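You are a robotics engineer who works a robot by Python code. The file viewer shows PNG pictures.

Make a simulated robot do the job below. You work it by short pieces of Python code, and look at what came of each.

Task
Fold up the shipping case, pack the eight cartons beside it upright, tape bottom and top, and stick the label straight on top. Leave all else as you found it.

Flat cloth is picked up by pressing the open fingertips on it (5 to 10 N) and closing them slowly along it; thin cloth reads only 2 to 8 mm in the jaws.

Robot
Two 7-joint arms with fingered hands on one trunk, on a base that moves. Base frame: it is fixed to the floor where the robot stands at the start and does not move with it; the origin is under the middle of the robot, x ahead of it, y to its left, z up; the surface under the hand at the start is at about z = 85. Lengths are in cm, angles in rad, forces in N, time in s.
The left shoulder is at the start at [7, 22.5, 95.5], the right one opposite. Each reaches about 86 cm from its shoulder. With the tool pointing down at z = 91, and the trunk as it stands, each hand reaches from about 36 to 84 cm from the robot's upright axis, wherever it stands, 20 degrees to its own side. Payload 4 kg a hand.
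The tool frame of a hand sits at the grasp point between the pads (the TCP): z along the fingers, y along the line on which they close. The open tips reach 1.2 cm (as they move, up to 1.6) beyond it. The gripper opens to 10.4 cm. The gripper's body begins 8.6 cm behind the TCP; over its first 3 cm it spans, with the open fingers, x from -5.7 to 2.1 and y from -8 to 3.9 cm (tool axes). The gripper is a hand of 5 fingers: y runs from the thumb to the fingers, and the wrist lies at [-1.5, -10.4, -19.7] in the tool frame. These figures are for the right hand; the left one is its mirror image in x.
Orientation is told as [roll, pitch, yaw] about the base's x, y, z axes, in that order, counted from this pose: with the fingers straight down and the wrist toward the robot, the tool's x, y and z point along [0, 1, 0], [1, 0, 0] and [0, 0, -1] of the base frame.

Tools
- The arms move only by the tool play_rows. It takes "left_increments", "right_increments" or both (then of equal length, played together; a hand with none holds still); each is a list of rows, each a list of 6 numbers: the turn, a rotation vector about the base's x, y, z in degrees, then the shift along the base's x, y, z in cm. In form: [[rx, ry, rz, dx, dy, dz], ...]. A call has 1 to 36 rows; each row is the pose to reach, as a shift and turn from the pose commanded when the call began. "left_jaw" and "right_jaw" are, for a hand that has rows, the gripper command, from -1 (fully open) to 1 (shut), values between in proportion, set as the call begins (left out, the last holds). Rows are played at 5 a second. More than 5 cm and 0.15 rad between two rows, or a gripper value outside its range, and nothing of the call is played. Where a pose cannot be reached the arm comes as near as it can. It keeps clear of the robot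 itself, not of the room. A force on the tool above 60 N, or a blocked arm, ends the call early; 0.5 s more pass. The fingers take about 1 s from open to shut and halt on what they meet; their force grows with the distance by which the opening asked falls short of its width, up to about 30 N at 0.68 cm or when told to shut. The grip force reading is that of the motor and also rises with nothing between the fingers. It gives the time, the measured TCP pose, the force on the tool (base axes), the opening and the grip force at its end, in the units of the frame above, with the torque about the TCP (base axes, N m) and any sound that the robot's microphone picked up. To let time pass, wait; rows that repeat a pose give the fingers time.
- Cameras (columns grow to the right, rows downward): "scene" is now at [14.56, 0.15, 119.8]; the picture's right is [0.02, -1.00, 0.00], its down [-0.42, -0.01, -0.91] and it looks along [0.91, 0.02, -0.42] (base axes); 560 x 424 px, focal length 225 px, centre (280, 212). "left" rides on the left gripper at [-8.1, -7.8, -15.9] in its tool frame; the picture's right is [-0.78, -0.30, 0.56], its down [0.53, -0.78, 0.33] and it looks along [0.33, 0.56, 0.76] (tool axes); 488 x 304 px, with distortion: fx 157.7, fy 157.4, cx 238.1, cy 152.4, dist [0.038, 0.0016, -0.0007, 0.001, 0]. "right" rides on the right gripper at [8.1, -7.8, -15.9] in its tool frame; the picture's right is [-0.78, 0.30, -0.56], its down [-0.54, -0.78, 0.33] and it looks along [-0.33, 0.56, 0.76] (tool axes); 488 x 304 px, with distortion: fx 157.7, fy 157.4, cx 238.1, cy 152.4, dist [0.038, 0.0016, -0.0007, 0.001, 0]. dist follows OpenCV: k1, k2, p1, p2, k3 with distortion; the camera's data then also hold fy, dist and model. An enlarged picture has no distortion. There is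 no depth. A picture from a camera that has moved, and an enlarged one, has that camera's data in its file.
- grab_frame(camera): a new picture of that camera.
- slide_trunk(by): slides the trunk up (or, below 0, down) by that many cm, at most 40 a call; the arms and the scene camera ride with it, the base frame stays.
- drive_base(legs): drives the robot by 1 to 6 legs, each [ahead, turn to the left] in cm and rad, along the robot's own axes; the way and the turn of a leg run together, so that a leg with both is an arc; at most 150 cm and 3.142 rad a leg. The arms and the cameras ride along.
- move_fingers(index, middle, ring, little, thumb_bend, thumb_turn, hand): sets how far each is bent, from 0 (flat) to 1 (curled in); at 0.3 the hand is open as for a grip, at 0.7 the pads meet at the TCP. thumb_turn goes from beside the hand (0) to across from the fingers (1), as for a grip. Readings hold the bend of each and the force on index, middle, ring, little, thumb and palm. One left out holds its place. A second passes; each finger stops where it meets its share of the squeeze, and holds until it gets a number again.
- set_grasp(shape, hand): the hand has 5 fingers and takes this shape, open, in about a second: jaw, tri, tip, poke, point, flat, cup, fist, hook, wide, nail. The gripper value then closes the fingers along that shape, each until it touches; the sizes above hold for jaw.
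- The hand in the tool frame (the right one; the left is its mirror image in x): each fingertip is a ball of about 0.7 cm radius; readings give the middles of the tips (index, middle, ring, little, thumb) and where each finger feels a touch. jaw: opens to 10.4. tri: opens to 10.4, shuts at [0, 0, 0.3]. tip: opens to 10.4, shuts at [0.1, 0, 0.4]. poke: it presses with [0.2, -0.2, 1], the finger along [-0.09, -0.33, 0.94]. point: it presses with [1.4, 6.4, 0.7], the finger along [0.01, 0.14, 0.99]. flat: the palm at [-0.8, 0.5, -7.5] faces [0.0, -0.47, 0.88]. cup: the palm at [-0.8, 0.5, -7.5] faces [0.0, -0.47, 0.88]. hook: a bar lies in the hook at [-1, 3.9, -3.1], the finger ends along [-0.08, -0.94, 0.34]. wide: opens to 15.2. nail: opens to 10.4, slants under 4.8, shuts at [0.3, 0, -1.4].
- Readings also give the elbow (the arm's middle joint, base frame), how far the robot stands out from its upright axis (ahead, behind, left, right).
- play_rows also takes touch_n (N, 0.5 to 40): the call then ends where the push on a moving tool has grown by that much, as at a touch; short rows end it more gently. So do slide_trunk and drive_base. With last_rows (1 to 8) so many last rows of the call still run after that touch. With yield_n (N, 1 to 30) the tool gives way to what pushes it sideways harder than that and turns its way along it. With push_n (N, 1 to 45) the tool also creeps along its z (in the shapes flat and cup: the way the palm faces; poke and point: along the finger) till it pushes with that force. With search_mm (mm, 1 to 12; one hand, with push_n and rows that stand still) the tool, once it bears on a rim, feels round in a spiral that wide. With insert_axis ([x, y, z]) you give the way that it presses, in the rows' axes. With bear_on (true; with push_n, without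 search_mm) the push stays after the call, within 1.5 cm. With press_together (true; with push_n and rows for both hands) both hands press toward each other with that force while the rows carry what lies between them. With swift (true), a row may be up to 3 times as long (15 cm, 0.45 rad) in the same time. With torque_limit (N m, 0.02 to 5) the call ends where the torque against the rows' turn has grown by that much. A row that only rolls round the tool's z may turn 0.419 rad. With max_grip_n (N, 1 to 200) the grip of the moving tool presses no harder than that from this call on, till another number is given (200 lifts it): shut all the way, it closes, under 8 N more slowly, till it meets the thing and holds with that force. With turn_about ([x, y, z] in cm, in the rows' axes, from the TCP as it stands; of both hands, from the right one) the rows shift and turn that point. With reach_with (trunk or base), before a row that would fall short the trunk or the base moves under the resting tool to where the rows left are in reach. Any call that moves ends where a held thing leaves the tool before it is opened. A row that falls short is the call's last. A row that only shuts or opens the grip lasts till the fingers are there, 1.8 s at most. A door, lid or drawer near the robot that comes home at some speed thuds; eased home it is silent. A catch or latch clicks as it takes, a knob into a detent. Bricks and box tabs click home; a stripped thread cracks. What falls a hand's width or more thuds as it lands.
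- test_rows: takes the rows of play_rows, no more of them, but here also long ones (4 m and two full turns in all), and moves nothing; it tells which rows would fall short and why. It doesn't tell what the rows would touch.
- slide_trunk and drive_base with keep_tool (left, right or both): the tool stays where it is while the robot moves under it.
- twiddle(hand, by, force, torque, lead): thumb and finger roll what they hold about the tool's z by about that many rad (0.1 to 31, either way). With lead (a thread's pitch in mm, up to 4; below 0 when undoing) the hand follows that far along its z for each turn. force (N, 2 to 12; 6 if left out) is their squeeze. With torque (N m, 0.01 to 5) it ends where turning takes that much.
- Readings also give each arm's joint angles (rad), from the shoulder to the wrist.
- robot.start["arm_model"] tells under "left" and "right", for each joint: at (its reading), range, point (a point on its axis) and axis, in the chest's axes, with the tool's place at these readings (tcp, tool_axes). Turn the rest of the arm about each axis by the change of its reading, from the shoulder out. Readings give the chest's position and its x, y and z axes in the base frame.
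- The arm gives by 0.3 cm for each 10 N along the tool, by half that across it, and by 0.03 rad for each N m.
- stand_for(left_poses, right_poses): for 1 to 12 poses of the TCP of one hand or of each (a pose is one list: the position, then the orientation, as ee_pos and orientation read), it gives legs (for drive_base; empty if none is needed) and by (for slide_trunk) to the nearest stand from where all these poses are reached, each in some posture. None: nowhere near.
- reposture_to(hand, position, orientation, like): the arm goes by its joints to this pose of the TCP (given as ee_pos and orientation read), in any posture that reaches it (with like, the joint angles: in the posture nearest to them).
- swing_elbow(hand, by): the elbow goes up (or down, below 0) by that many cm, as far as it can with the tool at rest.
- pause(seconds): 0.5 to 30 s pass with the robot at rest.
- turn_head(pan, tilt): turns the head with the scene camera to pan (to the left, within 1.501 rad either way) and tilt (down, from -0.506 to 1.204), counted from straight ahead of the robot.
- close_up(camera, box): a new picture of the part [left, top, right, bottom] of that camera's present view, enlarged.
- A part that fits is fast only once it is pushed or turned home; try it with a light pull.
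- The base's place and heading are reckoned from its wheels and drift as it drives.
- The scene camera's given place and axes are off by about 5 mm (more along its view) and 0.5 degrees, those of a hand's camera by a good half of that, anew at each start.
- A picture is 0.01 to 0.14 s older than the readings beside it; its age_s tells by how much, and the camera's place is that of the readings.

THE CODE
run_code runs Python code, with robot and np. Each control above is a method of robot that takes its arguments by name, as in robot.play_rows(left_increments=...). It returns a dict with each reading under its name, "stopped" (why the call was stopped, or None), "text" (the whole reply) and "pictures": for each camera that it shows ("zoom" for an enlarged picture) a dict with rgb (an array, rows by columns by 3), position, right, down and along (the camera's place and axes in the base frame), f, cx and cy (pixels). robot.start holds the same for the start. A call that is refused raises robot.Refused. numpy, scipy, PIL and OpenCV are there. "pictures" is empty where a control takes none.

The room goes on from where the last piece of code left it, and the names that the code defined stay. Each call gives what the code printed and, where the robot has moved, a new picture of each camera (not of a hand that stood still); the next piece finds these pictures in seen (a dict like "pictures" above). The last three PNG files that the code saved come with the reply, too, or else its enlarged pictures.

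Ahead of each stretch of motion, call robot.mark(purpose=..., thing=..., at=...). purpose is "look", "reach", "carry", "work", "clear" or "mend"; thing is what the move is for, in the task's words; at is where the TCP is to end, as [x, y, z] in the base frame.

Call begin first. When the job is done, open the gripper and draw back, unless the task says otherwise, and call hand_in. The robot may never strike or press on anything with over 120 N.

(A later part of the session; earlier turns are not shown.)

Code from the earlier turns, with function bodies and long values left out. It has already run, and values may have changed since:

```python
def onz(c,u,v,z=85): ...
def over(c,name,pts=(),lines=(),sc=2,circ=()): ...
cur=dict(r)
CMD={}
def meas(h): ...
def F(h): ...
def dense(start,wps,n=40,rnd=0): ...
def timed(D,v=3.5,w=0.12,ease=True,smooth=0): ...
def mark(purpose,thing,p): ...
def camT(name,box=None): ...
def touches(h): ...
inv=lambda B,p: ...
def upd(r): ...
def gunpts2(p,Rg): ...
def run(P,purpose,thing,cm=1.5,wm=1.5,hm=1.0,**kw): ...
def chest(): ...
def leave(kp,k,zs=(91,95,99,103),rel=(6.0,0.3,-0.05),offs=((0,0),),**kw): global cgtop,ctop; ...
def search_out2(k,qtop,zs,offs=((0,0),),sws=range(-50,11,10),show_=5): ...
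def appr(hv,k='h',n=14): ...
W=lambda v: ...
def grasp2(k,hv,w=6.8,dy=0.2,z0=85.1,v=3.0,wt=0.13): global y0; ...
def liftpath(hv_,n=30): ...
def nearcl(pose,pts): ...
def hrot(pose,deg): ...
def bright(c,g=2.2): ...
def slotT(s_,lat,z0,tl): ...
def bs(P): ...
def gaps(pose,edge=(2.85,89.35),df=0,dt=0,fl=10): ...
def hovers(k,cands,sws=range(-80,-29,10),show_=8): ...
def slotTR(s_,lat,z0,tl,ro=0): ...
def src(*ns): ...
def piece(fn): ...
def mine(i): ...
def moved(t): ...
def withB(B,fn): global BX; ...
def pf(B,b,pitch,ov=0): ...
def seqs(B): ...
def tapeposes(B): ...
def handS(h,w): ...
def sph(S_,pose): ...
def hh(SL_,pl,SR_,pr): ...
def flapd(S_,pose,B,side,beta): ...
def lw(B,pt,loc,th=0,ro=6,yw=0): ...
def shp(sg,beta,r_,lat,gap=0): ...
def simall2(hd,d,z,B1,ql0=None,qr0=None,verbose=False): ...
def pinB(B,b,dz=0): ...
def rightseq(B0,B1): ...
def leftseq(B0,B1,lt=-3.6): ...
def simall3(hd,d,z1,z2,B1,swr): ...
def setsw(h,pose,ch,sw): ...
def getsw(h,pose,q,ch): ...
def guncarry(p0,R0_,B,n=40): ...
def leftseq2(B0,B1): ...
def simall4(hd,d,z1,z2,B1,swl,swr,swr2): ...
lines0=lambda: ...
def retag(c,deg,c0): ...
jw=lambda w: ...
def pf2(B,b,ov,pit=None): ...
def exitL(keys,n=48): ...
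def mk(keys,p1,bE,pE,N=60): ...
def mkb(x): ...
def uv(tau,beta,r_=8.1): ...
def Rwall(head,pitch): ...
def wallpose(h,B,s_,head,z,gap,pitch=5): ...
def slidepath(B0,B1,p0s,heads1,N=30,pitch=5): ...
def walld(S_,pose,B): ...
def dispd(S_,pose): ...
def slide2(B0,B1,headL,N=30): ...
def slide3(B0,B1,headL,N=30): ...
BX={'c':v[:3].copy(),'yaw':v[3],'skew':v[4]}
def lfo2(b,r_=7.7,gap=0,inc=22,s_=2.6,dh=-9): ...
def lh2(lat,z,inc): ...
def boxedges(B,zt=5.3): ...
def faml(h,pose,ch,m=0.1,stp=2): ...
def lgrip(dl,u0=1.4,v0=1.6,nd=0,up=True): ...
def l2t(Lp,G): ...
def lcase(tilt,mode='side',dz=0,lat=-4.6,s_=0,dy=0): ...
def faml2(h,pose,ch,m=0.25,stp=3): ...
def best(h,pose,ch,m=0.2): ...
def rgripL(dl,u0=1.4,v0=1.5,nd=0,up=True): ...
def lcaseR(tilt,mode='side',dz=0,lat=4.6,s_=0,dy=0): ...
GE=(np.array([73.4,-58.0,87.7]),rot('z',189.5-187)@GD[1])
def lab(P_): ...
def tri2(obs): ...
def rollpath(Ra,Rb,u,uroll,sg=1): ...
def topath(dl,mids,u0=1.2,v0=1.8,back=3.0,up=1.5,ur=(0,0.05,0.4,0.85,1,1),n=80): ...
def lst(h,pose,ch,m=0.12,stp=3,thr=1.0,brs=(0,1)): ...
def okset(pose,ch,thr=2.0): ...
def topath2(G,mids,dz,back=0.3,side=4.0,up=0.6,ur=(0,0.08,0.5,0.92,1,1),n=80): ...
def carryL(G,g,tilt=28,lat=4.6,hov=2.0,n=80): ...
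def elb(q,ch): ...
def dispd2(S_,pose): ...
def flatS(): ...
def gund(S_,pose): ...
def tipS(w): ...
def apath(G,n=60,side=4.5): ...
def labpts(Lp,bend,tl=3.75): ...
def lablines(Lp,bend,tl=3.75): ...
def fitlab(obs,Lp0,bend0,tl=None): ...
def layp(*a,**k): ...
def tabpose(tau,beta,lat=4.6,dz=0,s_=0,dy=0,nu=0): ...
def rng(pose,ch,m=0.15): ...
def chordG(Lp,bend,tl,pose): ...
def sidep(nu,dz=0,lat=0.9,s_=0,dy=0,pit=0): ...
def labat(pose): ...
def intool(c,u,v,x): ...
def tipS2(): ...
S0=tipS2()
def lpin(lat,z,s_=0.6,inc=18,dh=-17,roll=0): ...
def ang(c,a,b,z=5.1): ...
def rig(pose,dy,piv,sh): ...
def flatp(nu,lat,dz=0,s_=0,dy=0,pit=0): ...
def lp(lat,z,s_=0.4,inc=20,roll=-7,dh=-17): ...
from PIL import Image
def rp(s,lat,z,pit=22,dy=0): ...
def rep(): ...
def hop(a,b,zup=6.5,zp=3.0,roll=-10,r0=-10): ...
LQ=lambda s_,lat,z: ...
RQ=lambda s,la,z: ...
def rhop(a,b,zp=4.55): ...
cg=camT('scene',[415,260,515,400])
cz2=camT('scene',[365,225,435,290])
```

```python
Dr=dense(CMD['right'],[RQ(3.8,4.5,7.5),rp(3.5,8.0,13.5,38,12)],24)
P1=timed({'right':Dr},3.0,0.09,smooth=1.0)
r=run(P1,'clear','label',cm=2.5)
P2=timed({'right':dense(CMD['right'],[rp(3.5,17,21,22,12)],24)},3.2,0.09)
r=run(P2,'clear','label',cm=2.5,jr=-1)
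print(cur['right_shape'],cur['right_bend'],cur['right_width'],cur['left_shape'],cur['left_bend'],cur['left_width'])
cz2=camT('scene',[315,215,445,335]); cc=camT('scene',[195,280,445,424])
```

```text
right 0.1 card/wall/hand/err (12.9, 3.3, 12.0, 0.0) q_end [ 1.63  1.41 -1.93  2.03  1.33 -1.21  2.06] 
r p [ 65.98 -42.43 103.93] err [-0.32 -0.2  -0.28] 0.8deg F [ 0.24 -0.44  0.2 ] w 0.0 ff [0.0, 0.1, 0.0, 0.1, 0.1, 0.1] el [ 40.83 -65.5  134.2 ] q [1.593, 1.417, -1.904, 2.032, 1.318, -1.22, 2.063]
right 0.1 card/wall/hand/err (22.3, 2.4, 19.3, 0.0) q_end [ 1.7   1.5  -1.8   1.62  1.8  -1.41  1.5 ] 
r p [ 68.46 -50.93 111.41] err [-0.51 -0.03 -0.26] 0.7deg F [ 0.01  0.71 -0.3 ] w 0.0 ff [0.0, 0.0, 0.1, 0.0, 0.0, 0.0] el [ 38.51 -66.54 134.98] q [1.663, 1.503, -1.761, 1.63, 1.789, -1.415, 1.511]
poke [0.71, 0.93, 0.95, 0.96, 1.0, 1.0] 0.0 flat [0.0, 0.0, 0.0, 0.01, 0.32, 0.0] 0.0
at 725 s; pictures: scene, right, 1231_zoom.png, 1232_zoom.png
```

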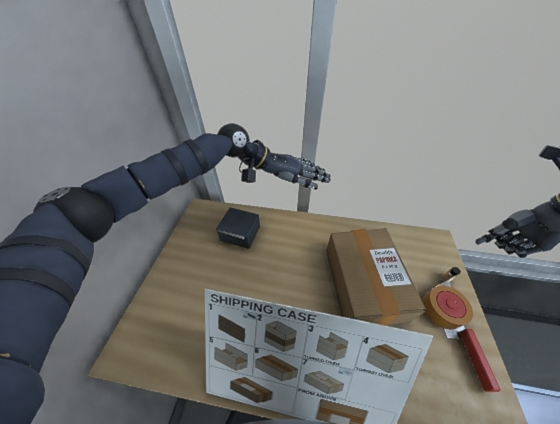

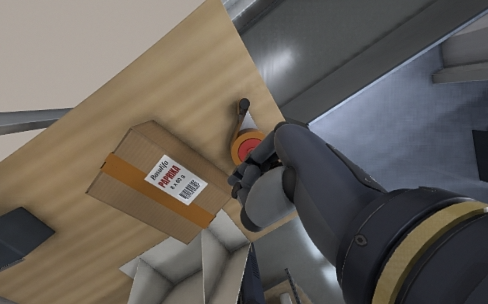

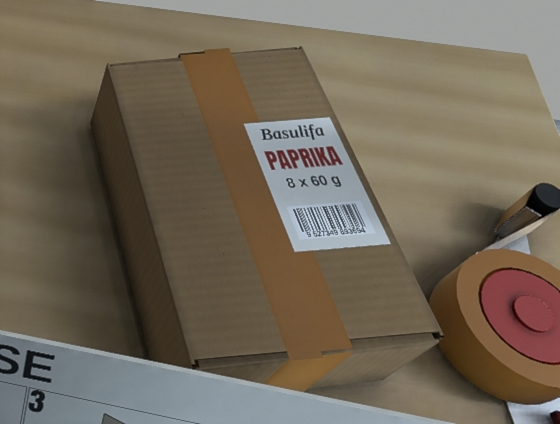

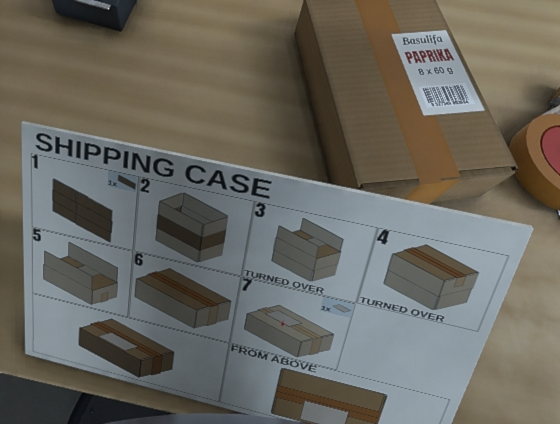

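```python
mark('clear','label',meas('right')[0])
r=upd(robot.set_grasp(shape='jaw',hand='right'))
print(cur['right_shape'],cur['right_width'],F('right'),F('left'))
cz2=camT('scene',[320,220,435,330]); cq2=camT('right',[75,110,245,250]); cl2=camT('left',[250,20,460,170])
for n,c in (('a',cz2),('b',cq2),('c',cl2)):
    im=Image.fromarray(c['rgb']); im.resize((im.width*2,im.height*2),Image.LANCZOS).save(f'fin_{n}.png')
```

```text
jaw 9.59 [0.36 0.35 0.5 ] [ 0.17 -0.23 -0.7 ]
at 727 s; pictures: scene, right, fin_a.png, fin_b.png, fin_c.png
```

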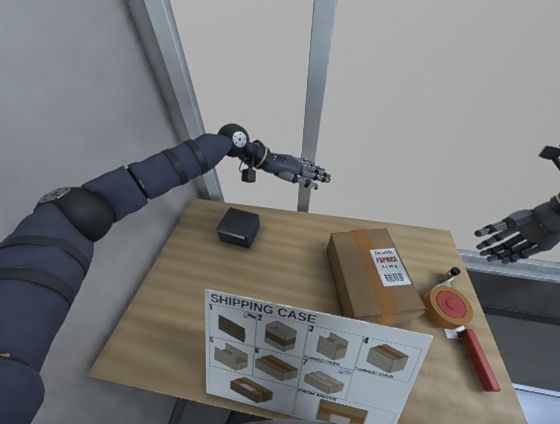

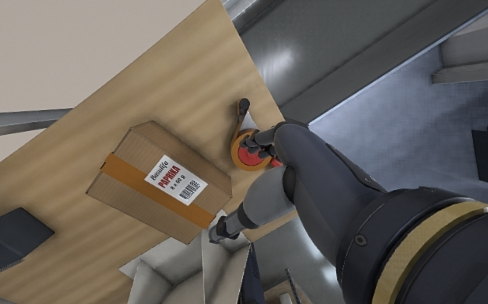

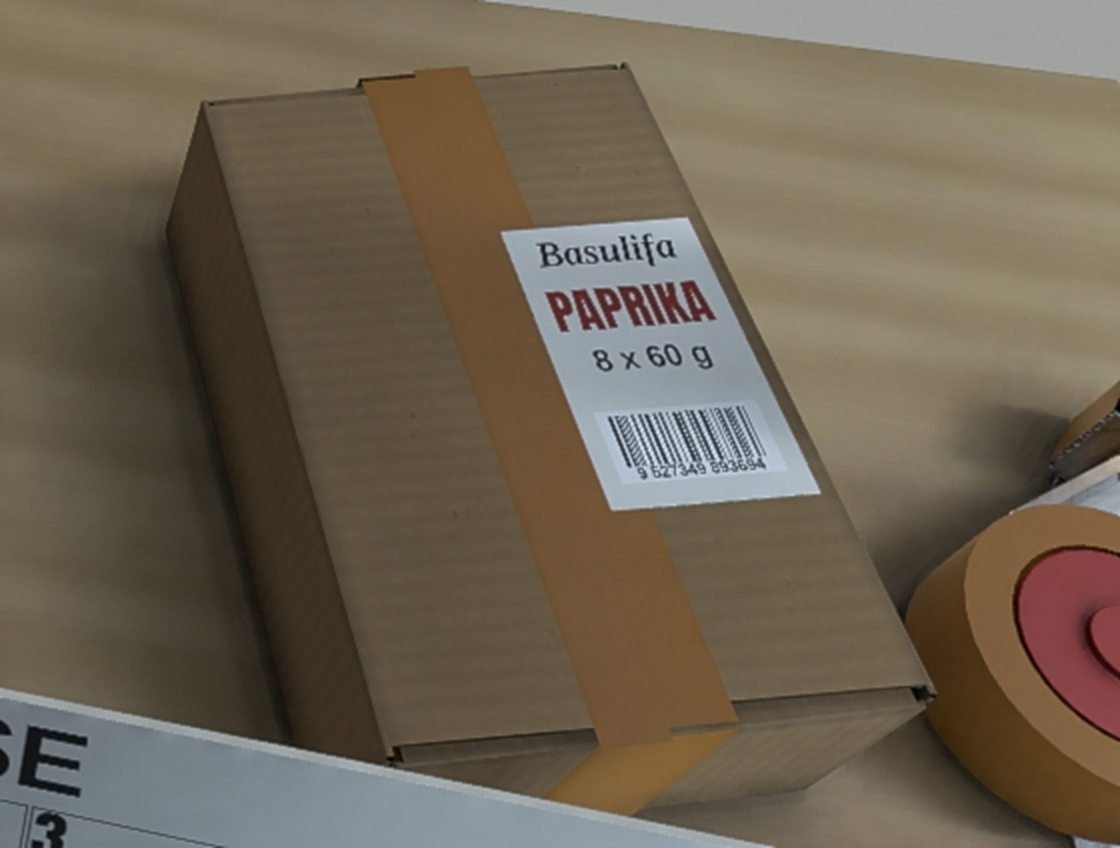

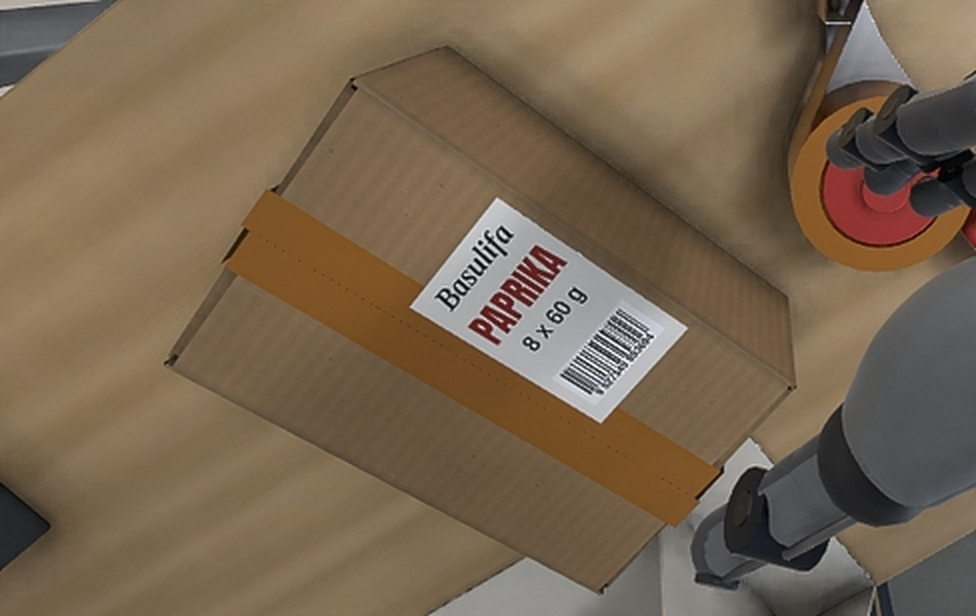

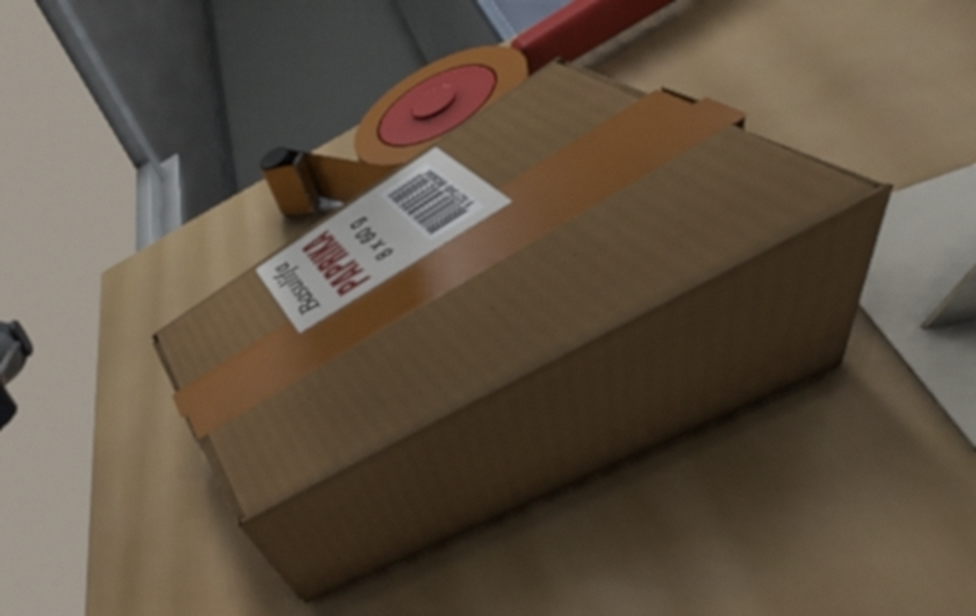

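```python
print('label L',ang(cz2,(501,233),(611,510),5.15),'R',ang(cz2,(688,218),(821,493),5.15))
print('case R',ang(cz2,(627,65),(934,695)),'L',ang(cz2,(203,102),(391,762)))
print('q label L',ang(cq2,(410,305),(601,422),5.15),'R',ang(cq2,(497,198),(688,326),5.15))
print('q case R',ang(cq2,(352,80),(795,388)),'L',ang(cq2,(166,362),(602,593)))
for n,a,b in (('FL',(501,233),(410,305)),('FR',(688,218),(497,198)),('NL',(611,510),(601,422)),('NR',(821,493),(688,326))):
    x,e=tri2([(cz2,*a),(cq2,*b)]); print(n,inv(BX,x).round(2),e)
cd=camT('scene',[190,190,290,265]); cg=camT('scene',[415,255,515,400])
print('roll',onz(cg,238,135,90.9))
```

```text
label L (array([-5.48, -0.68]), array([ 5.86, -1.08]), -2.02) R (array([-5.26,  6.95]), array([6.14, 6.56]), -1.96)
case R (array([-12.86,   7.79]), array([13.1 ,  6.85]), -2.07) L (array([-13.12, -10.68]), array([ 13.02, -11.55]), -1.9)
q label L (array([-5.84, -0.66]), array([ 5.61, -1.12]), -2.3) R (array([-5.47,  6.81]), array([5.88, 6.51]), -1.54)
q case R (array([-13.3 ,   7.84]), array([12.86,  6.78]), -2.32) L (array([-13.56, -10.42]), array([ 12.53, -11.48]), -2.31)
FL [-5.67 -0.65  5.06] 2.0
FR [-5.34  6.9   5.21] 1.5
NL [ 5.78 -1.08  5.1 ] 1.7
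NR [6.06 6.56 5.1 ] 1.8
roll [ 62.73 -53.37  90.9 ]
at 730 s; pictures: 1239_zoom.png, 1240_zoom.png
```

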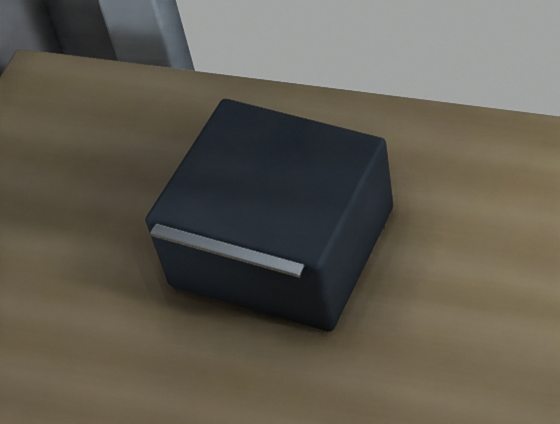

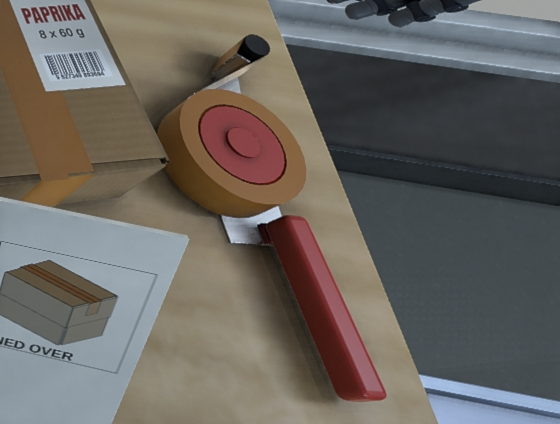

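Request:
hand_in()

```text
Handed in.
```

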